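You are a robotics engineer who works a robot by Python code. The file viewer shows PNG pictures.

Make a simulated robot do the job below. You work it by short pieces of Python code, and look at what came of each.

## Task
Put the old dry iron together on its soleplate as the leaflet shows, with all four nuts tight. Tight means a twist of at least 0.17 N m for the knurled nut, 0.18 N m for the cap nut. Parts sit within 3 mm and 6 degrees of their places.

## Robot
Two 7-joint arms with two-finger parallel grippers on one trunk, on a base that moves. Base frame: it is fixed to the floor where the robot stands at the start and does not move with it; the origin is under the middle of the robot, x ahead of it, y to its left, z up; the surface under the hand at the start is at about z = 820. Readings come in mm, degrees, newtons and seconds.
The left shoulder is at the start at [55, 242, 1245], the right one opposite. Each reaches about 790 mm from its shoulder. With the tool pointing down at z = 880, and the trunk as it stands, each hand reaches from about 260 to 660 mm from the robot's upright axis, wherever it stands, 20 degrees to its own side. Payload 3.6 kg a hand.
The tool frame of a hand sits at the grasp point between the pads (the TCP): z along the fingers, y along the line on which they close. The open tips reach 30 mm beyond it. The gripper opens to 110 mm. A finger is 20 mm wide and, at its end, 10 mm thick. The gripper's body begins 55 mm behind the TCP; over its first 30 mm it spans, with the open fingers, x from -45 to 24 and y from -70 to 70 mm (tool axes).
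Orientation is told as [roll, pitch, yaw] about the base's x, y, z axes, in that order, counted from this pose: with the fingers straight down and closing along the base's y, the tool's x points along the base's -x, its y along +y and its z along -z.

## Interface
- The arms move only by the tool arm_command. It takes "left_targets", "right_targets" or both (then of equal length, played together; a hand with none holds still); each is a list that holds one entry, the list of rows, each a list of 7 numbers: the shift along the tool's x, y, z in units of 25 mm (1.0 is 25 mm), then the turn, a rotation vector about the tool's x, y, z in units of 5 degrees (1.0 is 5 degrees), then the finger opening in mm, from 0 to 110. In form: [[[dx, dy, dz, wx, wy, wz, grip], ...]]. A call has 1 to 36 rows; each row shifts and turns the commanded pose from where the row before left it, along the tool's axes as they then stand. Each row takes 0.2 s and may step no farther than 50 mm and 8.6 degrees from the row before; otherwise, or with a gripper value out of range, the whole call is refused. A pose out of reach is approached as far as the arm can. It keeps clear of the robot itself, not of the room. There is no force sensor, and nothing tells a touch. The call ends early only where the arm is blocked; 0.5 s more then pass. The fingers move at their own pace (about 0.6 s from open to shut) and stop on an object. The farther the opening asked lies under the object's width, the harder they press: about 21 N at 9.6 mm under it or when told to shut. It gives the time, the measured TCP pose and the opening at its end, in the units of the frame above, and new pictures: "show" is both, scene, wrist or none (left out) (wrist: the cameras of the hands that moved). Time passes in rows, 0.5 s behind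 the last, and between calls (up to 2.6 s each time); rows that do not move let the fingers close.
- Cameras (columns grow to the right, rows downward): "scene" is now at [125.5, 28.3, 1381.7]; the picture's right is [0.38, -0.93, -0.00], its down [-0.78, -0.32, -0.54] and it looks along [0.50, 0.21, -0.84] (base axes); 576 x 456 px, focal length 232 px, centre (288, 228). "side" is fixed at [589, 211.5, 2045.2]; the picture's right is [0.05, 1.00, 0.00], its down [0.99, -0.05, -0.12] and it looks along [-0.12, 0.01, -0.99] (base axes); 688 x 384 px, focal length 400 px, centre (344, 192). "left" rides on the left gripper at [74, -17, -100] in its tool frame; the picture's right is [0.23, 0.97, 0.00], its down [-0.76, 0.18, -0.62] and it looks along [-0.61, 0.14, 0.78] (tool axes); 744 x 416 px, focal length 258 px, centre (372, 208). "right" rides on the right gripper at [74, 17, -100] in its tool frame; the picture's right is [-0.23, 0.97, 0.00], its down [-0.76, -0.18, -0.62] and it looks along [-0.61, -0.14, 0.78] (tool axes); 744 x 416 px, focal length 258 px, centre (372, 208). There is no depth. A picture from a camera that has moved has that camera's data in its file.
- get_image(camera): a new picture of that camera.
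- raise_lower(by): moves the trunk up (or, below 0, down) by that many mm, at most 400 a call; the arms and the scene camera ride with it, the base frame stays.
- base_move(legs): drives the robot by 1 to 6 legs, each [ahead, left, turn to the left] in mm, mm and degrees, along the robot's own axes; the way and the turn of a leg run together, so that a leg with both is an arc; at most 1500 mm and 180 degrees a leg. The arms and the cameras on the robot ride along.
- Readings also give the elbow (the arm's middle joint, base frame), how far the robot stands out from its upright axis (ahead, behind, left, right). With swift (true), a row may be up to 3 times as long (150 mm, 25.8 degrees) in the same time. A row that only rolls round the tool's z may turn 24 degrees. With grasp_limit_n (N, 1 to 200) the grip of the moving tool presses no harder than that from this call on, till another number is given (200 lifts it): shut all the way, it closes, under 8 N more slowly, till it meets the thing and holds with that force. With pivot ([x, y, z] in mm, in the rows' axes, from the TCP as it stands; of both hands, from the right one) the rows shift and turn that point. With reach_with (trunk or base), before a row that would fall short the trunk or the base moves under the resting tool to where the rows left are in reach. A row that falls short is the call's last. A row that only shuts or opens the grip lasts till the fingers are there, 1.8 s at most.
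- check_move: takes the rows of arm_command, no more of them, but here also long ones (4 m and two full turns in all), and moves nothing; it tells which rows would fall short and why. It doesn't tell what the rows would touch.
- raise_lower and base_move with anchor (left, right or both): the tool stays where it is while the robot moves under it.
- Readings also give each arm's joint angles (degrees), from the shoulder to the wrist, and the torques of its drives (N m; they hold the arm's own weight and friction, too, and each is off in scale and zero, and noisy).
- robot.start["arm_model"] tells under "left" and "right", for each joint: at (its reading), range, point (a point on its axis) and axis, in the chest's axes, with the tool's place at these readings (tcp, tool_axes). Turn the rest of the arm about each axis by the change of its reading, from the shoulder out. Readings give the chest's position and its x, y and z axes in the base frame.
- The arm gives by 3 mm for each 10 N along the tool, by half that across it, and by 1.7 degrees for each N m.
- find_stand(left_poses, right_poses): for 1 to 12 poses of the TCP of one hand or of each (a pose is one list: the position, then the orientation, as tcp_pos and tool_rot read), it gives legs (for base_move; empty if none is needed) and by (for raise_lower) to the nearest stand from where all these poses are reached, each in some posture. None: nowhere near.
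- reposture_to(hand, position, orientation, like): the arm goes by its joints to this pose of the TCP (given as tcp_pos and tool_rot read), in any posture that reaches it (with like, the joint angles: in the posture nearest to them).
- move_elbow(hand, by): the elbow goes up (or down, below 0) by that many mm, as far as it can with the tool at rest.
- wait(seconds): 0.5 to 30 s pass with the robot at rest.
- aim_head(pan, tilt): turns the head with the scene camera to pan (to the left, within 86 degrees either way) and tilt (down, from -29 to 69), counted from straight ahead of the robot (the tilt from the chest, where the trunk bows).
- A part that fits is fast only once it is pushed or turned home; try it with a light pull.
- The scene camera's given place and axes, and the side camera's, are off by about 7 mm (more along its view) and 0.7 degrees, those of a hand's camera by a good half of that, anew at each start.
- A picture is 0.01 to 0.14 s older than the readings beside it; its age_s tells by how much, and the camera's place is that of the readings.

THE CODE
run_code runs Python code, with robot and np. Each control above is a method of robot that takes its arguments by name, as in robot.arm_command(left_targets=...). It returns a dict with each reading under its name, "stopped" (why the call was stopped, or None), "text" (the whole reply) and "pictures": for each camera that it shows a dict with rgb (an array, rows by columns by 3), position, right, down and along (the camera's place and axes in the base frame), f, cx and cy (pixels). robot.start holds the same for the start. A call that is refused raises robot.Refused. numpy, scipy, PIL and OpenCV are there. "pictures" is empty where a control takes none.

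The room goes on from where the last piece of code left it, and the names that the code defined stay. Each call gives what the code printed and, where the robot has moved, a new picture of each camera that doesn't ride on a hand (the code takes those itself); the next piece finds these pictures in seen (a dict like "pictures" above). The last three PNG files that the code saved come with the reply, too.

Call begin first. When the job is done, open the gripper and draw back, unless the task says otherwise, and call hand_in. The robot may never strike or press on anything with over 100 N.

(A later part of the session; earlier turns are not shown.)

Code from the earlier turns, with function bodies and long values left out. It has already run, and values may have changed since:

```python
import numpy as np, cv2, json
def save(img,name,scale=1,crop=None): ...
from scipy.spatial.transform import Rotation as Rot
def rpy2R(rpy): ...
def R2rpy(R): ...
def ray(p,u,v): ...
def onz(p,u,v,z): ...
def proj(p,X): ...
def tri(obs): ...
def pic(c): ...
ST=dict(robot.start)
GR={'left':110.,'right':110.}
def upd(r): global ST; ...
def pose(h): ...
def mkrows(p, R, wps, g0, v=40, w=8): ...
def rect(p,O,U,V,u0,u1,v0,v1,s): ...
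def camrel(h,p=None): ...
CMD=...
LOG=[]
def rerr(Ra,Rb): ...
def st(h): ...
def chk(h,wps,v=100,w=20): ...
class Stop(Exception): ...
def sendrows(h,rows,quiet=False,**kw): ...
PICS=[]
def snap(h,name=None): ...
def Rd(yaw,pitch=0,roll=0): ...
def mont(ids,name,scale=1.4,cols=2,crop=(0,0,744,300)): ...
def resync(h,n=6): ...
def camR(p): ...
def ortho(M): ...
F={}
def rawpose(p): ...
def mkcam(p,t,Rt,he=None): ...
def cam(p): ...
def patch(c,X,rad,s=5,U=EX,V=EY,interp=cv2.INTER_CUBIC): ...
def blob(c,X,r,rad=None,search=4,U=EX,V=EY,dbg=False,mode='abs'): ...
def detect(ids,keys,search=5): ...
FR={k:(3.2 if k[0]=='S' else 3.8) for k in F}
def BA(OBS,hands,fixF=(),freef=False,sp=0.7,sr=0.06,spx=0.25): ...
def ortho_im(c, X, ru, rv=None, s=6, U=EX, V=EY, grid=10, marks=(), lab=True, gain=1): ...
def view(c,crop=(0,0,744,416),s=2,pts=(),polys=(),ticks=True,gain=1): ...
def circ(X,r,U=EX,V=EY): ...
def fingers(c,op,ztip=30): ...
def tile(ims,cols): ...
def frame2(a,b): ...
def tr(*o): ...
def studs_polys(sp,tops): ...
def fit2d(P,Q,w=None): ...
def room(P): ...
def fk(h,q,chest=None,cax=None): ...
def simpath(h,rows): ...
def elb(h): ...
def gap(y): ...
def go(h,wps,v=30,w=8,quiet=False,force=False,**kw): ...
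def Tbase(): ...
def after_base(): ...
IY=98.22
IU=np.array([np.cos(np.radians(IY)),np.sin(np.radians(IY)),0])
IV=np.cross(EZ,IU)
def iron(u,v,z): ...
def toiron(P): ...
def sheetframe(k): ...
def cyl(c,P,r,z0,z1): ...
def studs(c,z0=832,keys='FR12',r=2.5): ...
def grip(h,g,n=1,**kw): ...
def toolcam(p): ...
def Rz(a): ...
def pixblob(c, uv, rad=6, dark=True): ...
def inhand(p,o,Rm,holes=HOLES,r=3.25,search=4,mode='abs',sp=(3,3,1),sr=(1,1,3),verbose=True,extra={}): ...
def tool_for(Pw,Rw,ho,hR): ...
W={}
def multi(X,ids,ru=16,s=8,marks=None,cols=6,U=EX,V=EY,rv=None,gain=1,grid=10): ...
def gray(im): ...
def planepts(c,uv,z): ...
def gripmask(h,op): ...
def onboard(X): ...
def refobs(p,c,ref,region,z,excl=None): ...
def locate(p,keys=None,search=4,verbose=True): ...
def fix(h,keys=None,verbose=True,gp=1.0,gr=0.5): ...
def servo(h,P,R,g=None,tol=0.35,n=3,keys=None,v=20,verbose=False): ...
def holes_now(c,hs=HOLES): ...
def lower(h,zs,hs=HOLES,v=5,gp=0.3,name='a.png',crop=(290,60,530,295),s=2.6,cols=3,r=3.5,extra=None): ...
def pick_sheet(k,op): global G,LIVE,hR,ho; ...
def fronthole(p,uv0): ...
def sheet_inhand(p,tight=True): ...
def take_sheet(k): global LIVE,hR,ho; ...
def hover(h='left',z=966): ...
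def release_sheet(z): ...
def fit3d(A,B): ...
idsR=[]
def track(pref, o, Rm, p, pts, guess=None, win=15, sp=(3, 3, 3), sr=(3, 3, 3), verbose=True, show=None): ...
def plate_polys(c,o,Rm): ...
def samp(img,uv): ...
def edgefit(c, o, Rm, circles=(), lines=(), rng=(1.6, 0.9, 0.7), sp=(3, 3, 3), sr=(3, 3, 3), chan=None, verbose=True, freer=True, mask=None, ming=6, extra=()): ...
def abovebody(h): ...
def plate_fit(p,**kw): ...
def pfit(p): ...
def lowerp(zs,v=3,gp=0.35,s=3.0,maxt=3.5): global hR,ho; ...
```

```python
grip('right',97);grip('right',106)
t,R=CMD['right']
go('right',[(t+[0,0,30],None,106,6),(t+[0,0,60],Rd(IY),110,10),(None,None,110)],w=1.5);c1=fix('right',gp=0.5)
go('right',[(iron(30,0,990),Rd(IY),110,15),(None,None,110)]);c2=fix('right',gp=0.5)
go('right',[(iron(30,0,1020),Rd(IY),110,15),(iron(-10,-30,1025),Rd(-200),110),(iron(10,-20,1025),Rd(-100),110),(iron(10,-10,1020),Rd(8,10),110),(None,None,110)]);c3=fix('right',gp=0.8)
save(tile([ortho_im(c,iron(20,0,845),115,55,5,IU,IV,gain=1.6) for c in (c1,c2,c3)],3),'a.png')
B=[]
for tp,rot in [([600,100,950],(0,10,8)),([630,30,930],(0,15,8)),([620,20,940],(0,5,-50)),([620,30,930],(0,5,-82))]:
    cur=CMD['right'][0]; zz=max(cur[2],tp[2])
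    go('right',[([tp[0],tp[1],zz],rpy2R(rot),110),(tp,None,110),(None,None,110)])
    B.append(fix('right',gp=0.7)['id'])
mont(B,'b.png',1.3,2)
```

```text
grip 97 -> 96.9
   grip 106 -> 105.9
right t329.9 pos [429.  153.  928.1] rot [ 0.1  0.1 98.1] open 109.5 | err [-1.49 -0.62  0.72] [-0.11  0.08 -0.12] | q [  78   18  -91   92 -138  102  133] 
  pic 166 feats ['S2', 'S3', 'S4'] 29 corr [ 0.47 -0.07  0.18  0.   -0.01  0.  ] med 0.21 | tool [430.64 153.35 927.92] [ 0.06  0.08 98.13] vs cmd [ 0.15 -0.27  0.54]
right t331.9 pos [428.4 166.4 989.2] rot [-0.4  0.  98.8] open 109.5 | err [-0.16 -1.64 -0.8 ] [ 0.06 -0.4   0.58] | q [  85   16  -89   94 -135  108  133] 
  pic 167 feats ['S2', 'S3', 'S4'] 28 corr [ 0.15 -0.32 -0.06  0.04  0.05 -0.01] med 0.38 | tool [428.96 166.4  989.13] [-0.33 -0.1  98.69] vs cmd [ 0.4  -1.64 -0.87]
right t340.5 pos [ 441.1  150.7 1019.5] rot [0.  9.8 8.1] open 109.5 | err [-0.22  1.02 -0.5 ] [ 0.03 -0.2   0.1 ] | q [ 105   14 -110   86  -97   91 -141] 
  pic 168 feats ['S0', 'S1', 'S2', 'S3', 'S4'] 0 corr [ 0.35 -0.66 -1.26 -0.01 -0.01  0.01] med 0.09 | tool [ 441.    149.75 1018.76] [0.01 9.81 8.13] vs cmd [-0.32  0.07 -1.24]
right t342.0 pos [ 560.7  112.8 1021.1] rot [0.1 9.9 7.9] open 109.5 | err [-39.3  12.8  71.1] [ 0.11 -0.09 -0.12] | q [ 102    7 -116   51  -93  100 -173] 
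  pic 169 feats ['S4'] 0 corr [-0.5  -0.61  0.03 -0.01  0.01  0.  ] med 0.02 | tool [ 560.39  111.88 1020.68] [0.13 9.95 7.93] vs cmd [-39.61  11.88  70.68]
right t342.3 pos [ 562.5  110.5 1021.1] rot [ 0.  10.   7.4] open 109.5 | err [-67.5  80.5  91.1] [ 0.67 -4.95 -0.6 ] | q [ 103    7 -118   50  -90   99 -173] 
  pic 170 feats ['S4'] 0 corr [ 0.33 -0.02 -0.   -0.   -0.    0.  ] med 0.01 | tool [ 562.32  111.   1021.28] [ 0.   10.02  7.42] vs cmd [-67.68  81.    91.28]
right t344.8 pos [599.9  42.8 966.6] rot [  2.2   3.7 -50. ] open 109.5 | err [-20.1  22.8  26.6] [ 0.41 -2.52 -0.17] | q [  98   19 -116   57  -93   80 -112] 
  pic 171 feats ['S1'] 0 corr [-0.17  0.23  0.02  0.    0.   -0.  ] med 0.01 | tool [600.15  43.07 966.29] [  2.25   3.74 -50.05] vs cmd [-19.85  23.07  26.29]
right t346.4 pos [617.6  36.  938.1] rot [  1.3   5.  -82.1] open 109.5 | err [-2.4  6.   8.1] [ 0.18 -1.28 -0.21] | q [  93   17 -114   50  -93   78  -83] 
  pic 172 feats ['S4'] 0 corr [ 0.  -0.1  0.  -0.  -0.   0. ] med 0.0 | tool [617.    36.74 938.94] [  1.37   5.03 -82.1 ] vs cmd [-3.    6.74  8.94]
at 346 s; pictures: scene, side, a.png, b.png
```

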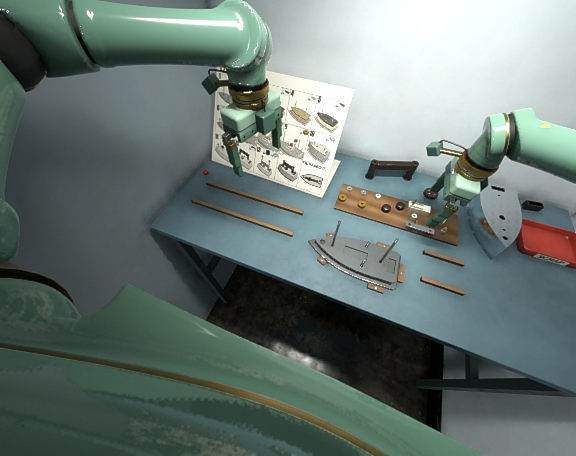

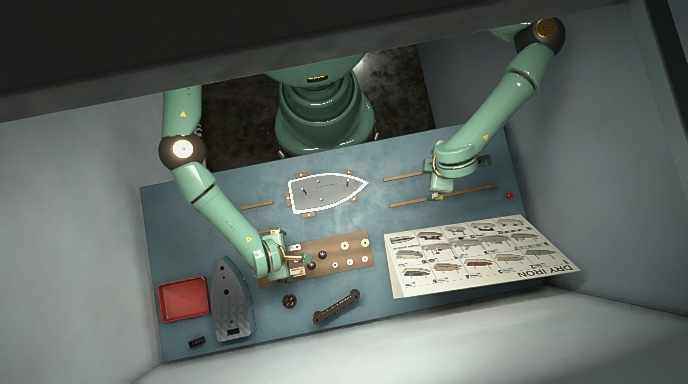

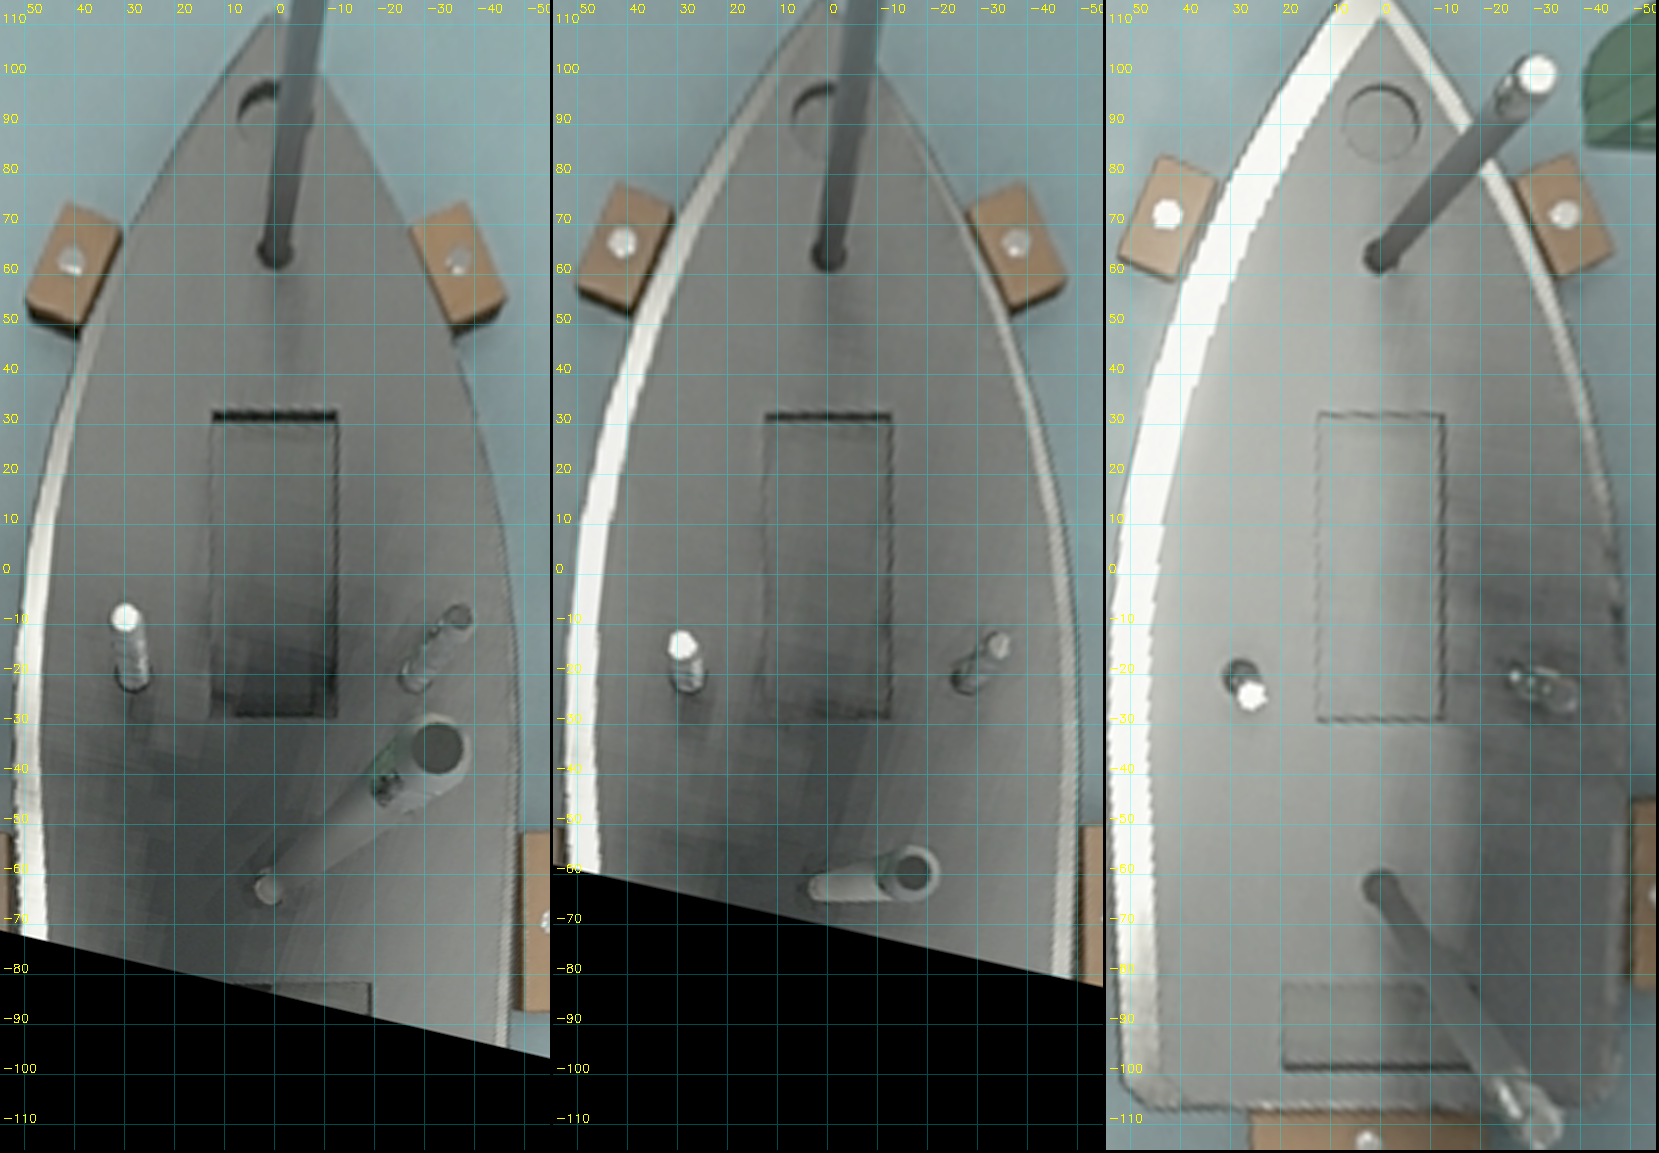

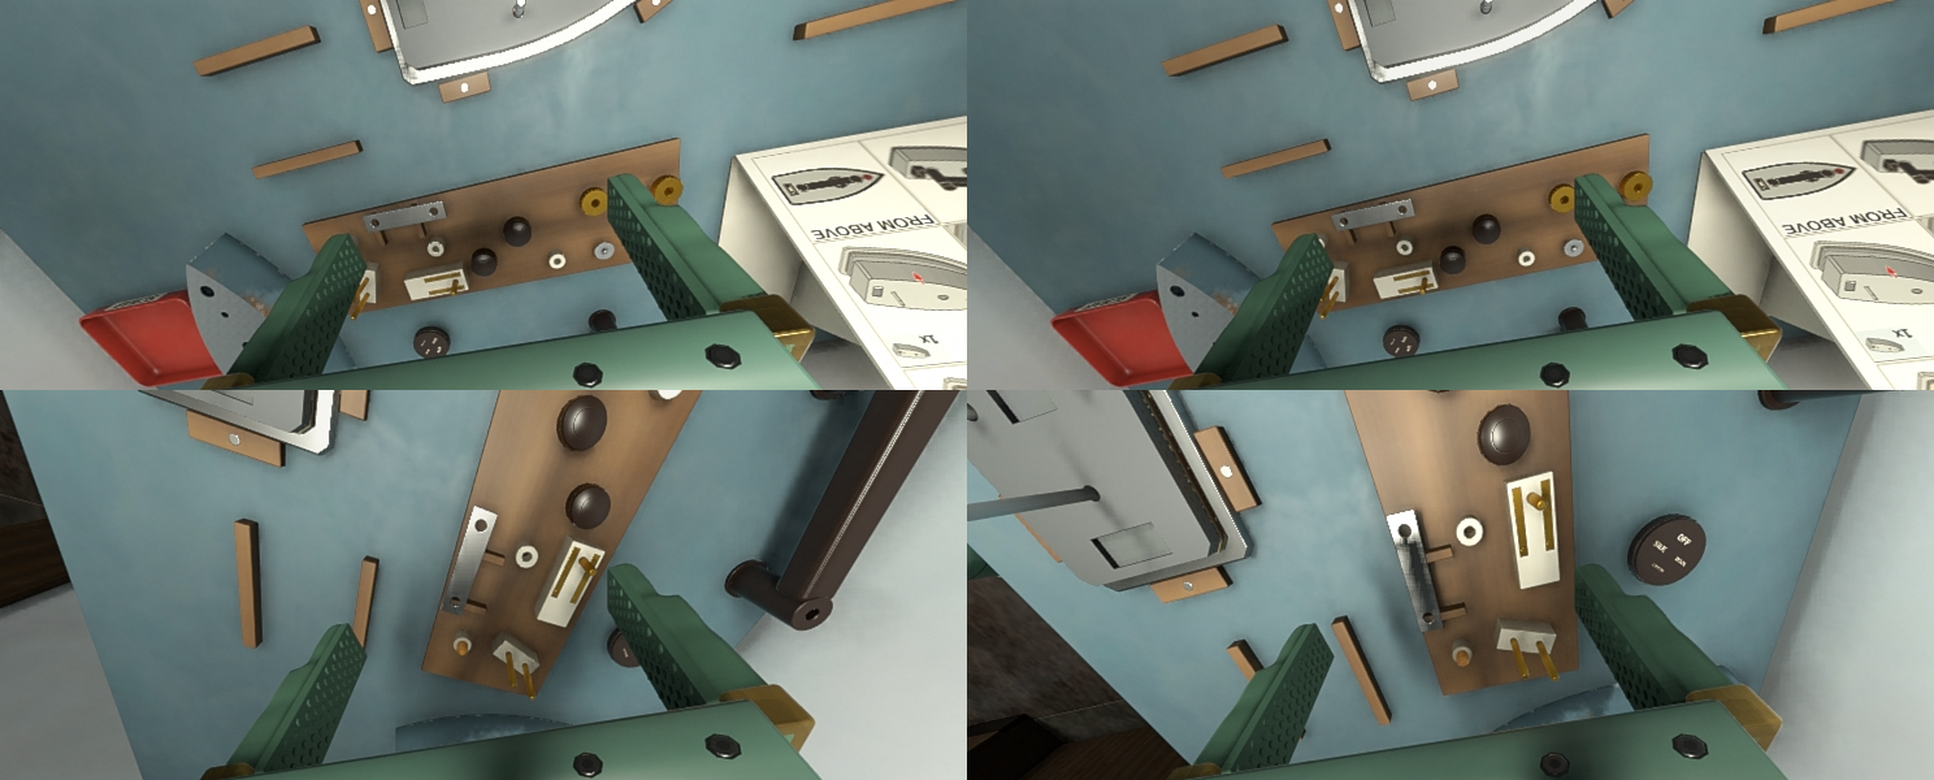

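```python
CMD['right']=[PICS[-1]['pose'][0].copy(),PICS[-1]['pose'][1].copy()]
def sendrows(h,rows,quiet=False,tol=9,**kw):
    for i in range(0,len(rows),36):
        ch=rows[i:i+36]
        if np.abs(np.array(ch)[:,:6]).sum()>1.5 and 'reach_with' not in kw:
            tx=robot.check_move(**{h+'_targets':[ch]})['text']
            if 'every row is in reach' not in tx: raise Stop('not sent: '+tx)
        r=upd(robot.arm_command(**{h+'_targets':[ch]},**kw))
        p,R=CMD[h]
        for row in ch:
            p=p+R@np.array(row[:3])*25; R=R@Rot.from_rotvec(np.radians(np.array(row[3:6])*5)).as_matrix()
        CMD[h]=[p,R]; GR[h]=ch[-1][6]
        mp,mR=pose(h)
        if r['stopped'] or np.linalg.norm(mp-p)>tol or np.linalg.norm(rerr(mR,R))>4:
            st(h); print([l for l in r['text'].split('\n') if not l.startswith(('left_','right_','chest','head','trunk','stands','robot'))]); CMD[h]=list(pose(h)); raise Stop(r['stopped'] or 'pose off')
    LOG.append(dict(h=h,cp=CMD[h][0].copy(),cR=CMD[h][1].copy(),mp=pose(h)[0],mR=pose(h)[1],q=np.array(ST[h+'_joint angles']),tau=np.array(ST[h+'_joint torques']),chest=np.array(ST['chest position']),cax=np.array(ST['chest axes']),t=ST['t']))
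    if not quiet: st(h)
    return r
save(tile([view(cam(172),(310,60,480,240),6,gain=1.3),view(cam(171),(310,80,480,245),6,gain=1.3)],2),'a.png')
save(tile([view(cam(5),(30,90,200,220),6,gain=1.3),view(cam(25),(490,20,650,180),6,gain=1.3)],2),'b.png')
save(tile([view(cam(6),(200,115,370,240),6,gain=1.3),view(cam(35),(120,70,290,220),6,gain=1.3)],2),'c.png')
```

```text
at 346 s; pictures: none, as the robot has not moved
```

View /workdir/runs/start0/a.png

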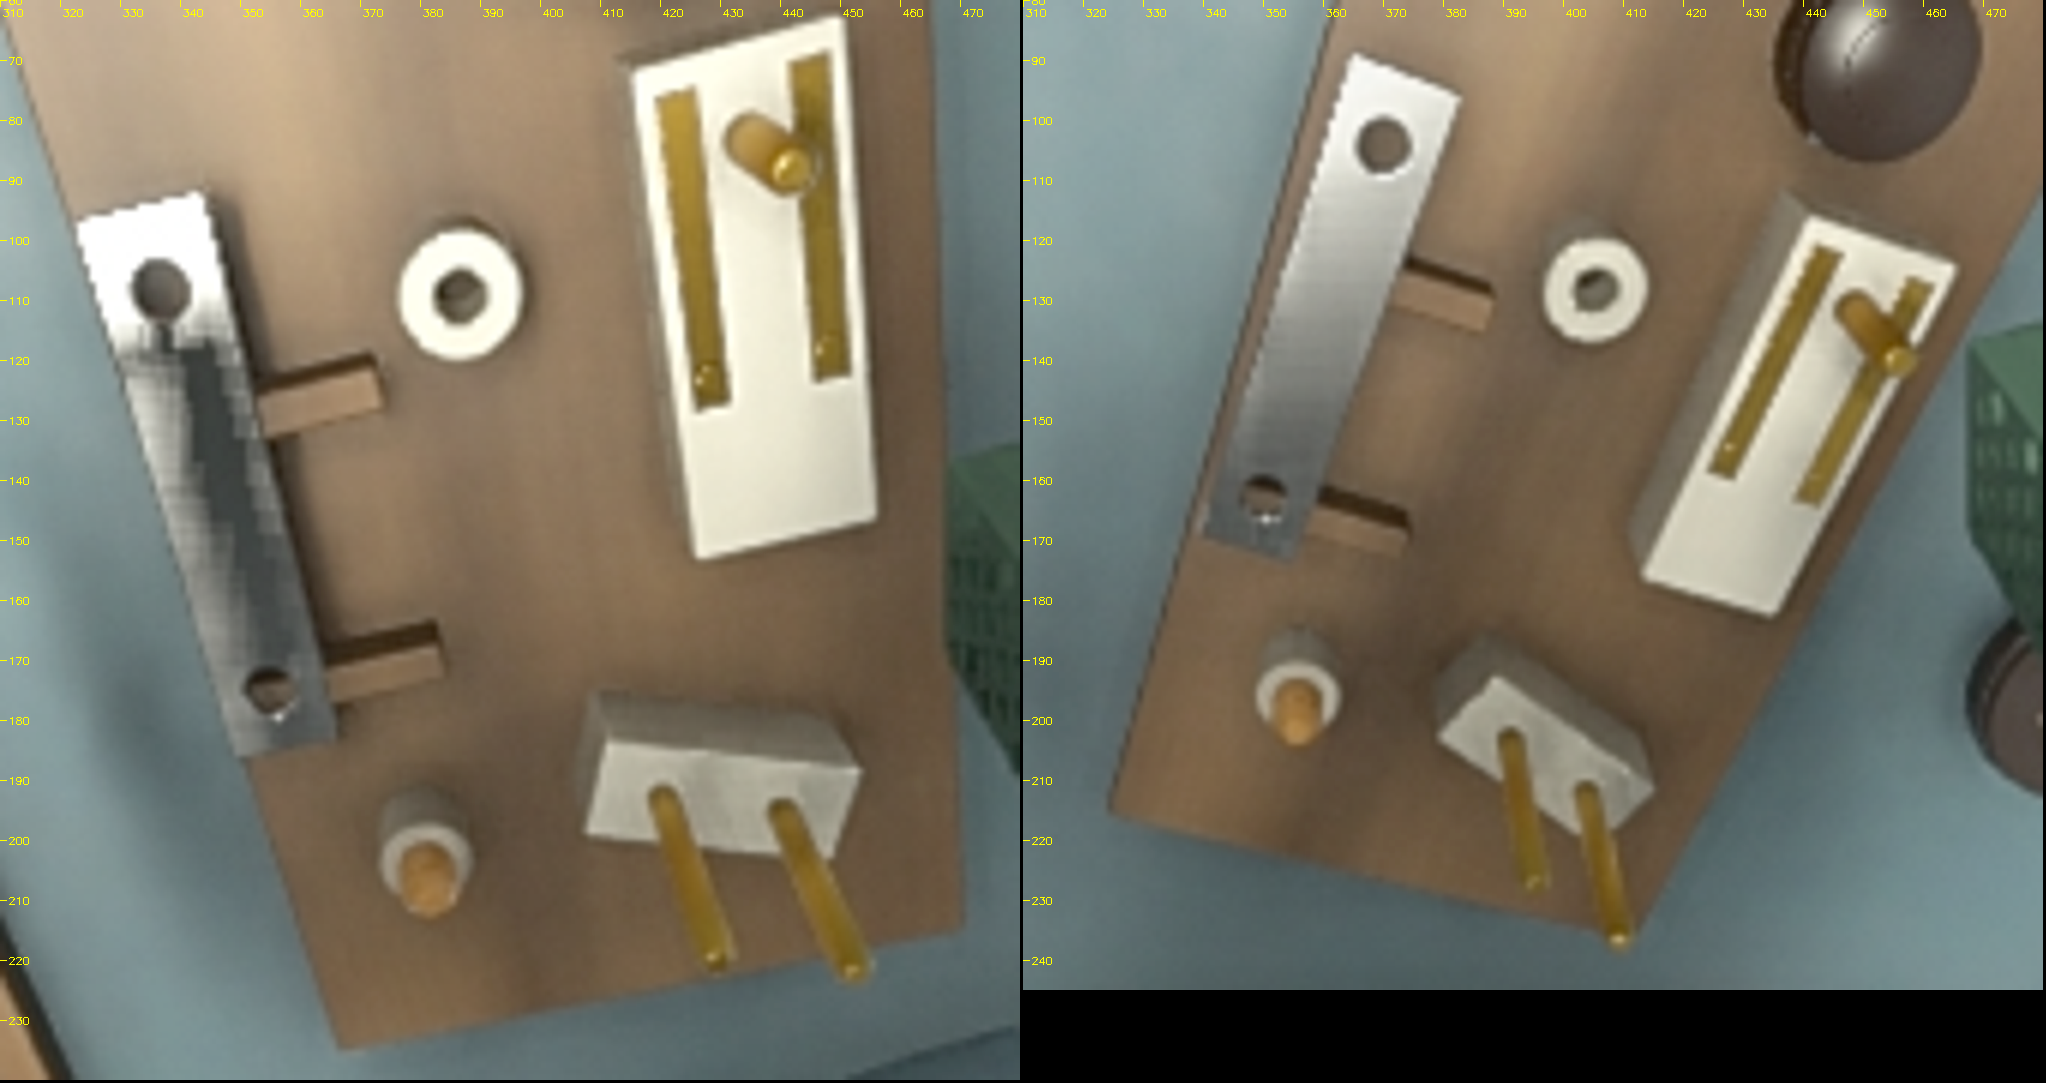

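View /workdir/runs/start0/b.png

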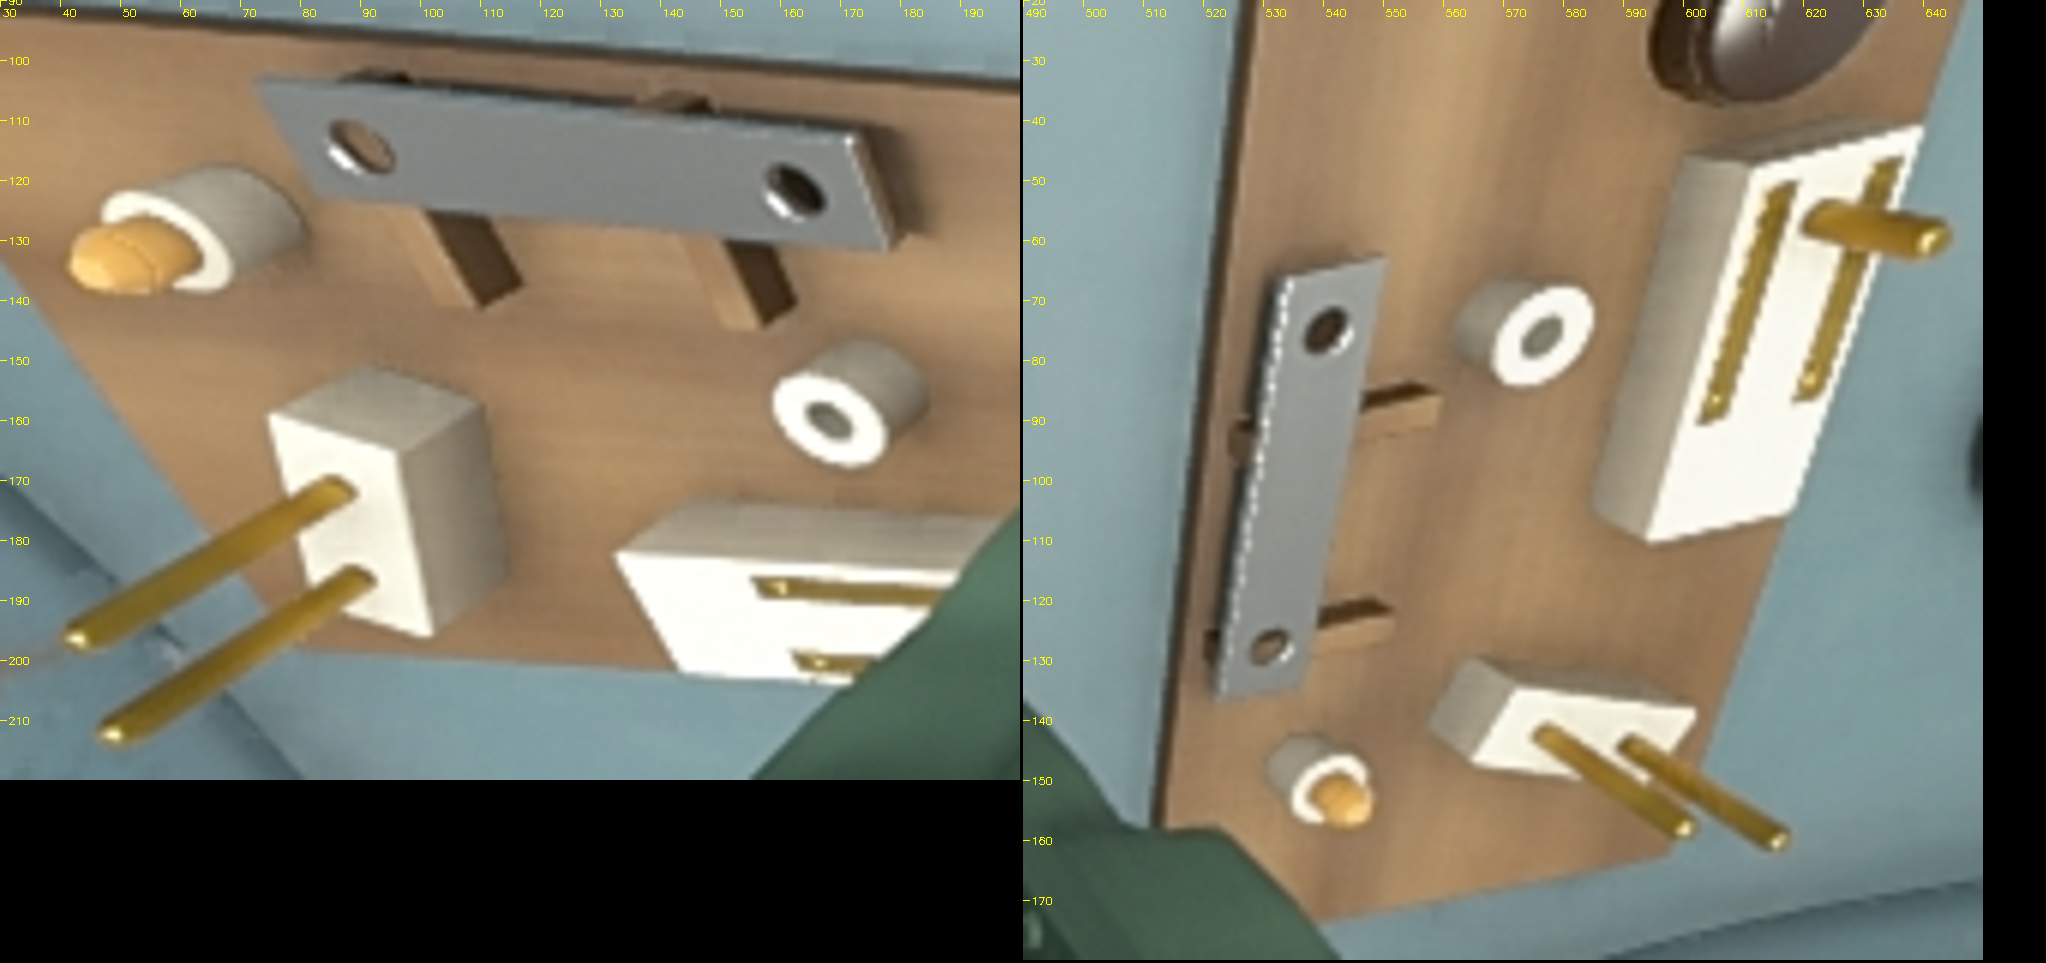

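View /workdir/runs/start0/c.png

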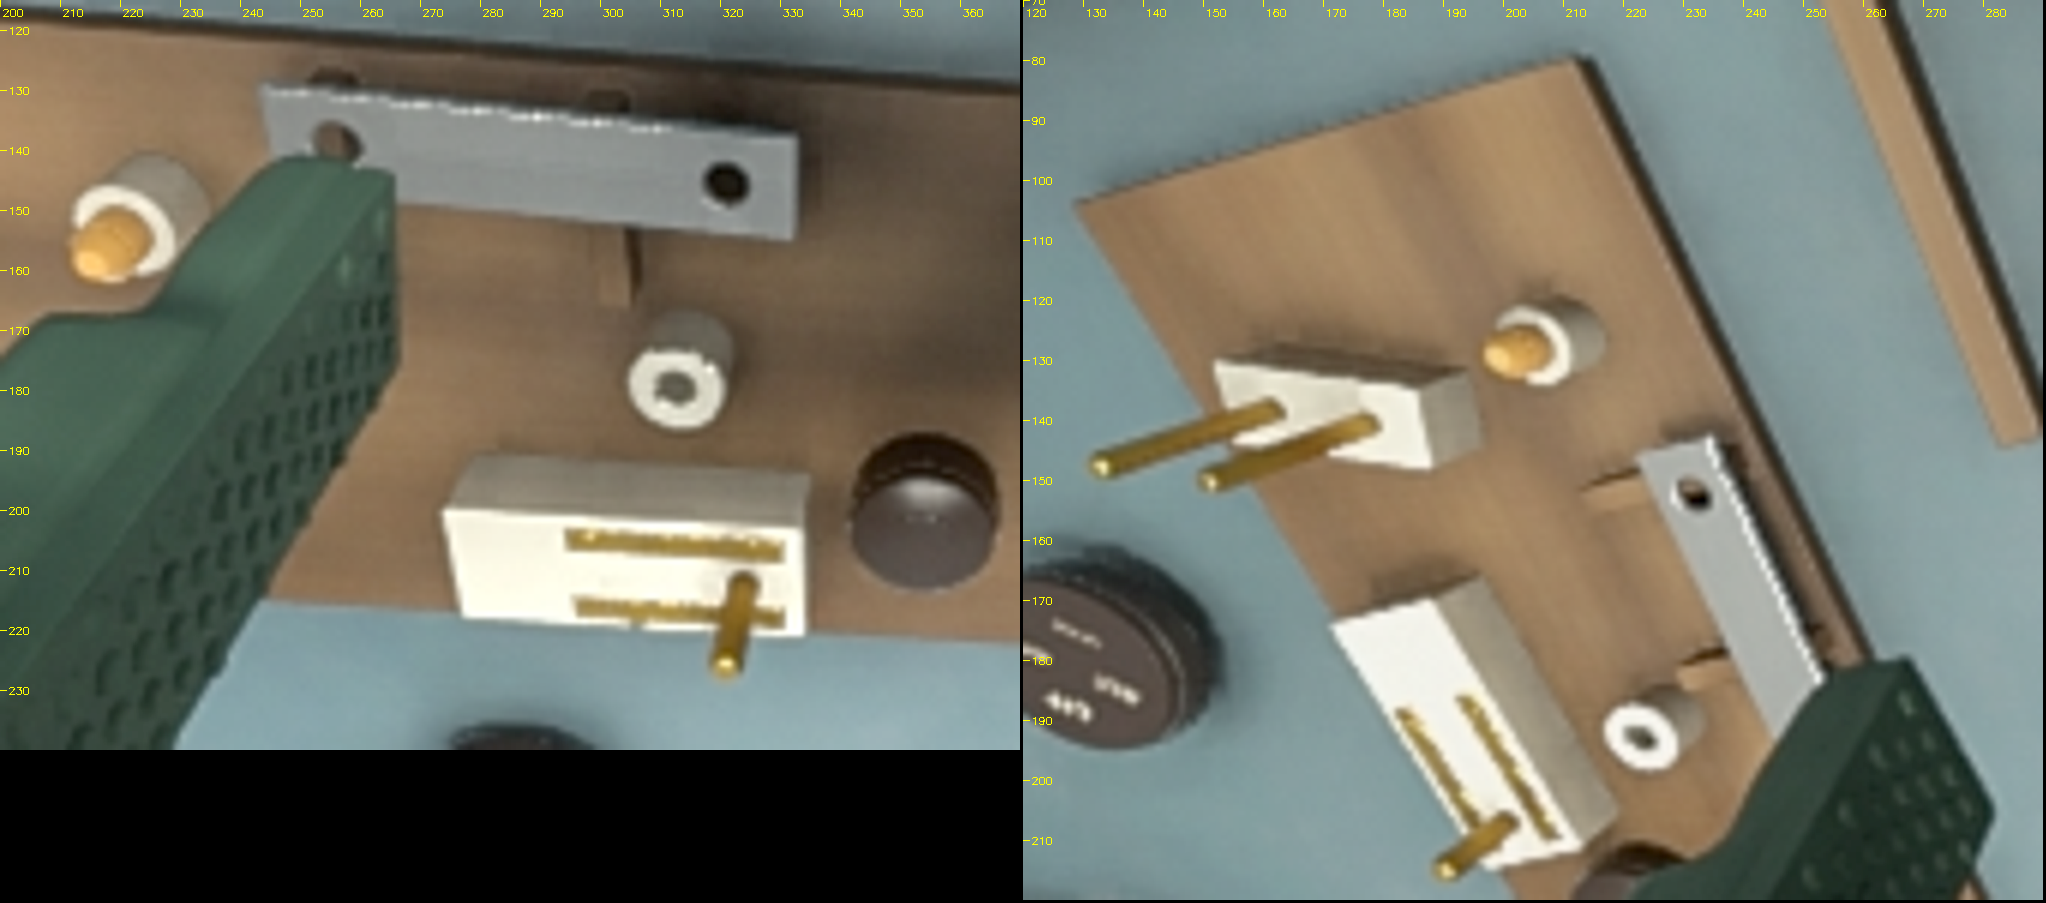

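```python
CR={172:(310,60,0),171:(310,80,1023),5:(30,90,0),25:(490,20,1023),6:(200,115,0),35:(120,70,1023)}
def tq(name,o):
    X,e=tri([(cam(i),CR[i][0]+(x-CR[i][2])/6,CR[i][1]+y/6) for i,(x,y) in o.items()]); print(name,X,'room',room(X)[:2],'res',np.abs(e).max()); W[name]=X; return X
tq('SA',{172:(161,290),171:(1384,145),5:(795,190),25:(1328,331),6:(726,184)})
tq('SB',{172:(270,693),171:(1264,499),5:(361,147),25:(1271,648),6:(336,143),35:(1692,493)})
tq('K2',{172:(461,295),171:(1595,289),5:(830,420),25:(1543,336),6:(676,388),35:(1641,736)})
tq('L',{172:(426,860),171:(1298,696),5:(168,242),25:(1330,788),6:(123,231),35:(1531,346)})
tq('Lb',{172:(429,888),171:(1297,721),5:(108,260),25:(1346,803),6:(103,251),35:(1508,356)})
tq('Ta',{172:(608,741),171:(1494,676),5:(396,451),25:(1517,689),35:(1432,468)})
tq('Tb',{172:(862,769),171:(1655,789),5:(432,636),25:(1696,710)})
tq('Tc',{172:(832,858),35:(1214,361)})
tq('Td',{172:(586,832),171:(1438,737),5:(269,414),25:(1472,764),35:(1419,382)})
tq('Ta0',{172:(593,690),5:(485,403),25:(1472,657),35:(1482,445)})
tq('Tp1',{172:(714,959),171:(1533,880),5:(76,638),25:(1685,828),35:(1210,481)})
tq('Tp2',{172:(852,970),171:(1619,939),5:(111,734),25:(1778,840),35:(1101,465)})
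tq('He',{172:(632,72),171:(1811,215),25:(1751,168),6:(806,527),35:(1581,850)})
tq('Hf',{172:(842,17),171:(1957,266),25:(1924,126),6:(804,636)})
tq('Hg',{172:(877,519),171:(1774,616),25:(1793,512),6:(462,616),35:(1332,627),5:(683,673)})
tq('Hh',{172:(697,559),171:(1642,578),25:(1649,542),6:(443,509),35:(1433,597),5:(615,552)})
tq('Hs',{172:(791,165),171:(1897,359),25:(1931,239),6:(726,664),35:(1446,870)})
tq('Bc',{172:(338,1050),171:(1108,812),35:(1577,58)})
d=lambda a,b:round(float(np.linalg.norm((W[a]-W[b])[:2])),2)
print('strap',d('SA','SB'),'term',d('Ta','Tb'),d('Tc','Td'),d('Ta','Td'),d('Tb','Tc'),d('Tp1','Tp2'),'therm',d('He','Hf'),d('Hg','Hh'),d('He','Hh'),d('Hf','Hg'))
for k in ('K1','N1','N2','W1','W2'): print(k,W[k],room(W[k]))
save(tile([ortho_im(cam(172),[635,30,838],55,100,6,gain=1.3),ortho_im(cam(169),[630,170,838],55,120,6,gain=1.3)],1),'a.png')
```

```text
SA [596.82  61.67 841.22] room [599.52 -24.09] res 0.6
SB [603.48   5.7  841.12] room [598.12 -80.43] res 0.5
K2 [633.91  57.44 841.1 ] room [635.63 -33.56] res 0.4
L [623.68 -24.9  842.22] room [ 613.76 -113.6 ] res 0.8
Lb [623.39 -24.81 849.8 ] room [ 613.48 -113.47] res 1.7
Ta [650.9   -4.71 845.56] room [643.58 -97.5 ] res 0.5
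Tb [687.79 -12.92 845.36] room [ 678.92 -110.88] res 0.4
Tc [684.89 -27.9  845.33] room [ 673.91 -125.3 ] res 0.2
Td [648.03 -20.45 844.74] room [ 638.49 -112.67] res 0.7
Ta0 [651.46  -4.66 829.11] room [644.14 -97.53] res 0.5
Tp1 [658.46 -14.16 886.4 ] room [ 649.71 -107.93] res 0.8
Tp2 [676.13 -18.26 886.31] room [ 666.61 -114.51] res 0.9
He [654.23  81.23 845.9 ] room [659.12 -12.91] res 0.6
Hf [677.47  84.56 846.47] room [682.6  -12.93] res 0.3
Hg [686.24  25.53 846.55] room [682.87 -72.61] res 0.4
Hh [663.35  21.73 845.49] room [659.67 -73.11] res 0.7
Hs [667.65  73.09 867.72] room [671.25 -22.88] res 0.5
Bc [605.16 -72.36 827.26] room [ 588.65 -157.93] res 0.3
strap 56.36 term 37.79 37.6 16.0 15.26 18.14 therm 23.48 23.2 60.2 59.67
K1 [654.56 171.71 841.54] [672.36  76.6  841.54]
N1 [600.38 203.13 840.63] [623.21 115.42 840.63]
N2 [594.69 264.74 841.03] [626.37 177.21 841.03]
W1 [648.55 216.51 838.82] [672.8  121.79 838.82]
W2 [643.06 261.28 837.63] [673.75 166.89 837.63]
at 346 s; pictures: a.png
```

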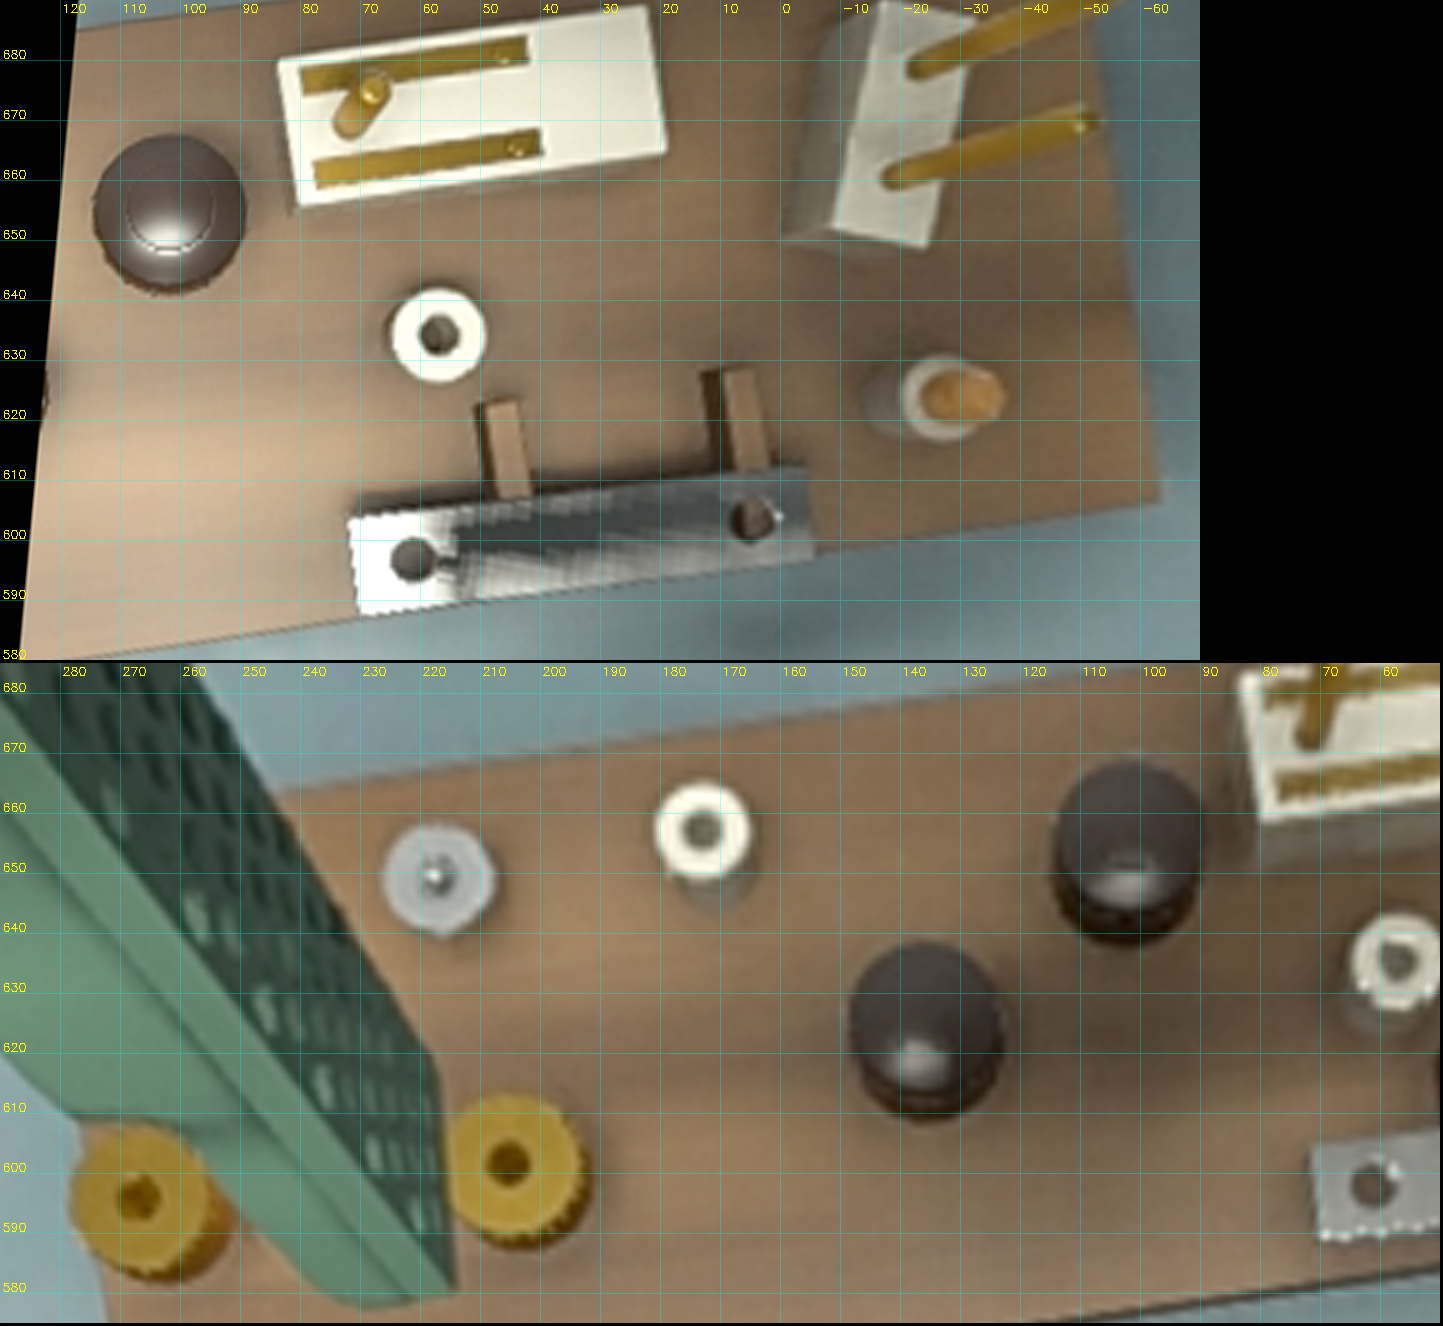

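```python
F.update(XA=W['SA'],XB=W['SB'],K1=W['K1'],K2=W['K2'],N1=W['N1'],N2=W['N2'])
FR.update(XA=3.7,XB=3.7,K1=3.2,K2=3.2,N1=3.3,N2=3.3)
good=[i for i,p in enumerate(PICS) if 'pose' in p and (i<46 or i in idsR or i in (73,166,167,168,169,170,171,172))]
for k in ['XA','XB','K1','K2','N1','N2']:
    ob=[];rr=[]
    for i in good:
        c=cam(i); d=F[k]-c['position']
        if -d[2]/np.linalg.norm(d)<0.62: continue
        b=blob(c,F[k],FR[k],rad=FR[k]+2,search=2.5,mode='dark')
        if b: ob.append((c,*b[0]));rr.append(b[2])
    X,e=tri(ob);print(k,len(ob),X,X-F[k],np.median(np.abs(e)),np.median(rr)); F[k]=X
LIVE=['S0','S1','S2','S3','S4','XA','XB','K1','K2','N1','N2']
go('right',[([560,40,1040],Rd(-100),110),([520,20,1040],Rd(-172),110)])
r=upd(robot.base_move(legs=[[70,0,0]])); after_base()
for n,P,R_ in [('K1',F['K1']+[0,0,20],Rd(-172)),('K2',F['K2']+[0,0,20],Rd(-172)),('L',W['L']+[0,0,20],Rd(-172,10)),('T',[668,-16,862],Rd(-102.5,10)),('H',[670,55,862],Rd(-215)),('iron',iron(0,28,877),Rd(-215))]:
    print(n,end=' ');chk('right',[(np.array(P)+[0,0,100],R_,None),(P,None,None)])
```

```text
XA 18 [596.59  61.7  841.02] [-0.23  0.03 -0.2 ] 0.1 3.389813840673984
XB 7 [603.1    6.36 841.33] [-0.38  0.65  0.21] 0.1 3.4503318308930475
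K1 24 [654.62 171.99 841.65] [0.06 0.27 0.11] 0.1 3.190539327776012
K2 18 [633.66  57.58 841.44] [-0.25  0.14  0.34] 0.1 3.259604706230296
N1 33 [599.57 203.62 842.38] [-0.81  0.49  1.75] 0.1 3.2566985441768947
N2 21 [594.04 264.31 842.33] [-0.66 -0.42  1.3 ] 0.1 3.1594616678674354
right t349.4 pos [ 519.4   21.1 1039.8] rot [   0.1    0.  -172.1] open 109.5 | err [-0.6  1.1 -0.2] [-0.1  -0.01 -0.1 ] | q [ 110   32 -117   90 -101   85   28] 
left t351.2 pos [ 499.9  447.7 1059.7] rot [  0.    0.2 -99.9] open 110.3 | err [0. 0. 0.] [0. 0. 0.] | q [ 105   47 -104  100  126  -99  -26] 
[ 357.58  577.91 1285.1 ]
right t351.2 pos [ 588.8   29.1 1039.1] rot [   0.     0.1 -172. ] open 109.5 | err [0. 0. 0.] [0. 0. 0.] | q [ 110   32 -117   90 -101   85   28] 
[ 389.7  -252.97 1313.8 ]
[51.0, 141.8, 7.7] [618.0, 316.0, 521.0, 462.0] [86.0, 144.7, 1255.5] None
K1 right hand would fall short: row 3 (row 3: the arm is stretched; short by 31.0 mm and 0.0 degrees; the last pose is in reach with the trunk moved by -100.0 mm; with reach_with the robot looks for a place from which the rows are in reach)
K2 every row is in reach
L every row is in reach
T every row is in reach
H every row is in reach
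iron every row is in reach
at 351 s; pictures: scene, side
```

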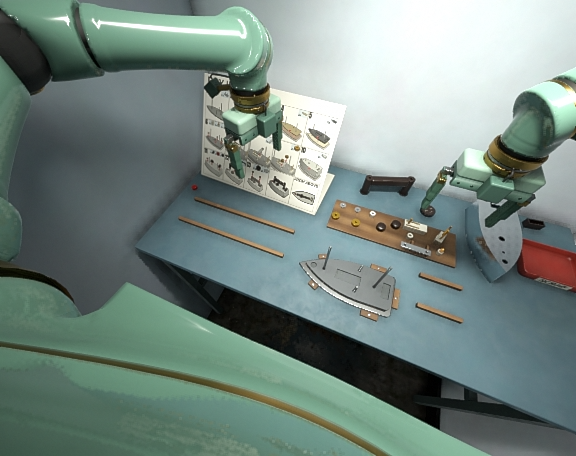

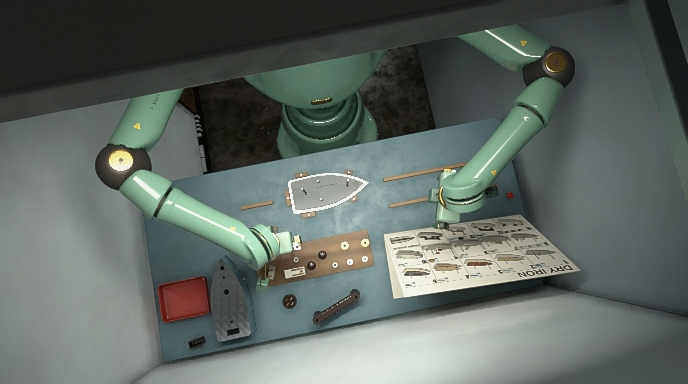

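```python
go('left',[([470,400,1060],None,110)])
r=upd(robot.raise_lower(by=-110,anchor='both')); after_base(); print(ST['chest axes'])
for n,P,R_ in [('K1',F['K1']+[0,0,20],Rd(-172)),('K2',F['K2']+[0,0,20],Rd(-172)),('L',W['L']+[0,0,20],Rd(-172,10)),('T',[668,-16,862],Rd(-102.5,10)),('H',[670,55,862],Rd(-215)),('iron',iron(0,28,877),Rd(-215))]:
    print(n,end=' ');chk('right',[(np.array(P)+[0,0,100],R_,None),(P,None,None)])
```

```text
left t352.1 pos [ 471.1  399.  1059.2] rot [  0.1   0.3 -99.9] open 110.3 | err [ 1.1 -1.  -0.8] [ 0.08 -0.12 -0.  ] | q [ 108   45 -105  109  126  -98  -15] 
left t354.4 pos [ 471.1  399.1 1058.8] rot [  0.1   0.2 -99.9] open 110.3 | err [0. 0. 0.] [0. 0. 0.] | q [ 129   46 -103  113  146 -110   -8] 
[ 371.17  576.86 1239.2 ]
right t354.4 pos [ 588.3   29.1 1039.4] rot [   0.     0.1 -172. ] open 109.5 | err [0. 0. 0.] [0. 0. 0.] | q [ 130   36 -114   97  -98   99   24] 
[ 396.79 -273.19 1258.1 ]
[50.8, 141.7, 7.7] [617.0, 315.0, 515.0, 478.0] [119.7, 149.7, 1139.6] None
[[0.9717, 0.1345, -0.1942], [-0.1371, 0.9906, 0.0], [0.1923, 0.0266, 0.981]]
K1 every row is in reach
K2 every row is in reach
L every row is in reach
T every row is in reach
H every row is in reach
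iron every row is in reach
at 354 s; pictures: scene, side
```

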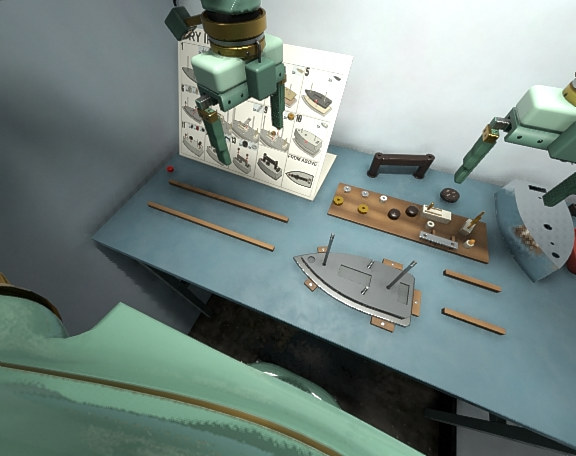

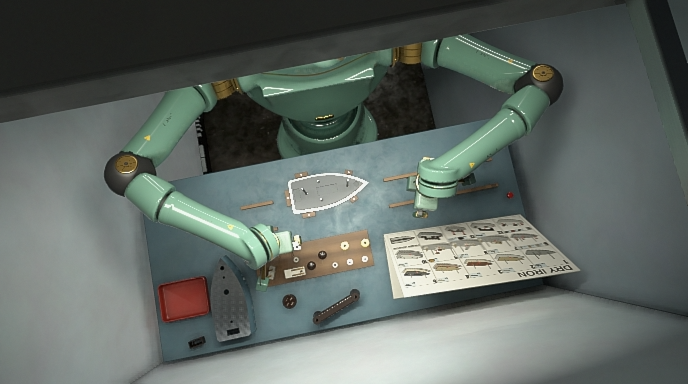

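```python
def approach(h,G,R,op,up=25,safe=1000,via=None,keys=None):
    cur=CMD[h][0]
    wps=[([cur[0],cur[1],max(cur[2],safe)],None,op)] if cur[2]<safe-1 else []
    wps+=(via or [])+[([G[0],G[1],safe],R,op),(G+[0,0,up+25],R,op,20)]
    go(h,wps,quiet=True); fix(h,keys,gp=1,gr=0.7,verbose=False)
    go(h,[(G+[0,0,up],R,op,8),(None,None,op)],quiet=True); c=fix(h,keys,gp=0.8,gr=0.5)
    return c
def descend(h,G,R,keys=None,v=5,gp=0.5):
    go(h,[(G,R,None,v),(None,None,None)],quiet=True); return fix(h,keys,gp=gp,gr=0.3)
def zoom(c,P,half=45,s=7,polys=(),gain=1.4,hy=None):
    uv=proj(c,P); hy=hy or half; return view(c,(uv[0]-half,uv[1]-hy,uv[0]+half,uv[1]+hy),s,polys=polys,gain=gain)
G=F['K1']+[0,0,20.5];RG=Rd(-172)
c=approach('right',G,RG,28,up=16)
a=zoom(c,F['K1'],polys=[circ(F['K1'],7.5)]+fingers(c,28))
c=descend('right',G,RG)
save(tile([a,zoom(c,F['K1'],polys=[circ(F['K1'],7.5)]+fingers(c,28))],2),'a.png')
print(c['R'].T@(F['K1']-c['t']))
```

```text
pic 174 feats ['XB', 'K2', 'N2'] 0 corr [ 0.03 -0.4   0.06  0.03  0.01  0.1 ] med 0.04 | tool [653.27 171.41 878.11] [  -0.01    0.07 -171.99] vs cmd [-1.35 -0.58 -0.04]
  pic 175 feats ['XB', 'K2', 'N2'] 0 corr [-0.99 -0.93 -0.32  0.04  0.01  0.04] med 0.05 | tool [653.46 171.94 862.06] [  -0.02    0.03 -172.  ] vs cmd [-1.16 -0.05 -0.09]
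[ 1.15  0.12 20.41]
at 359 s; pictures: scene, side, a.png
```

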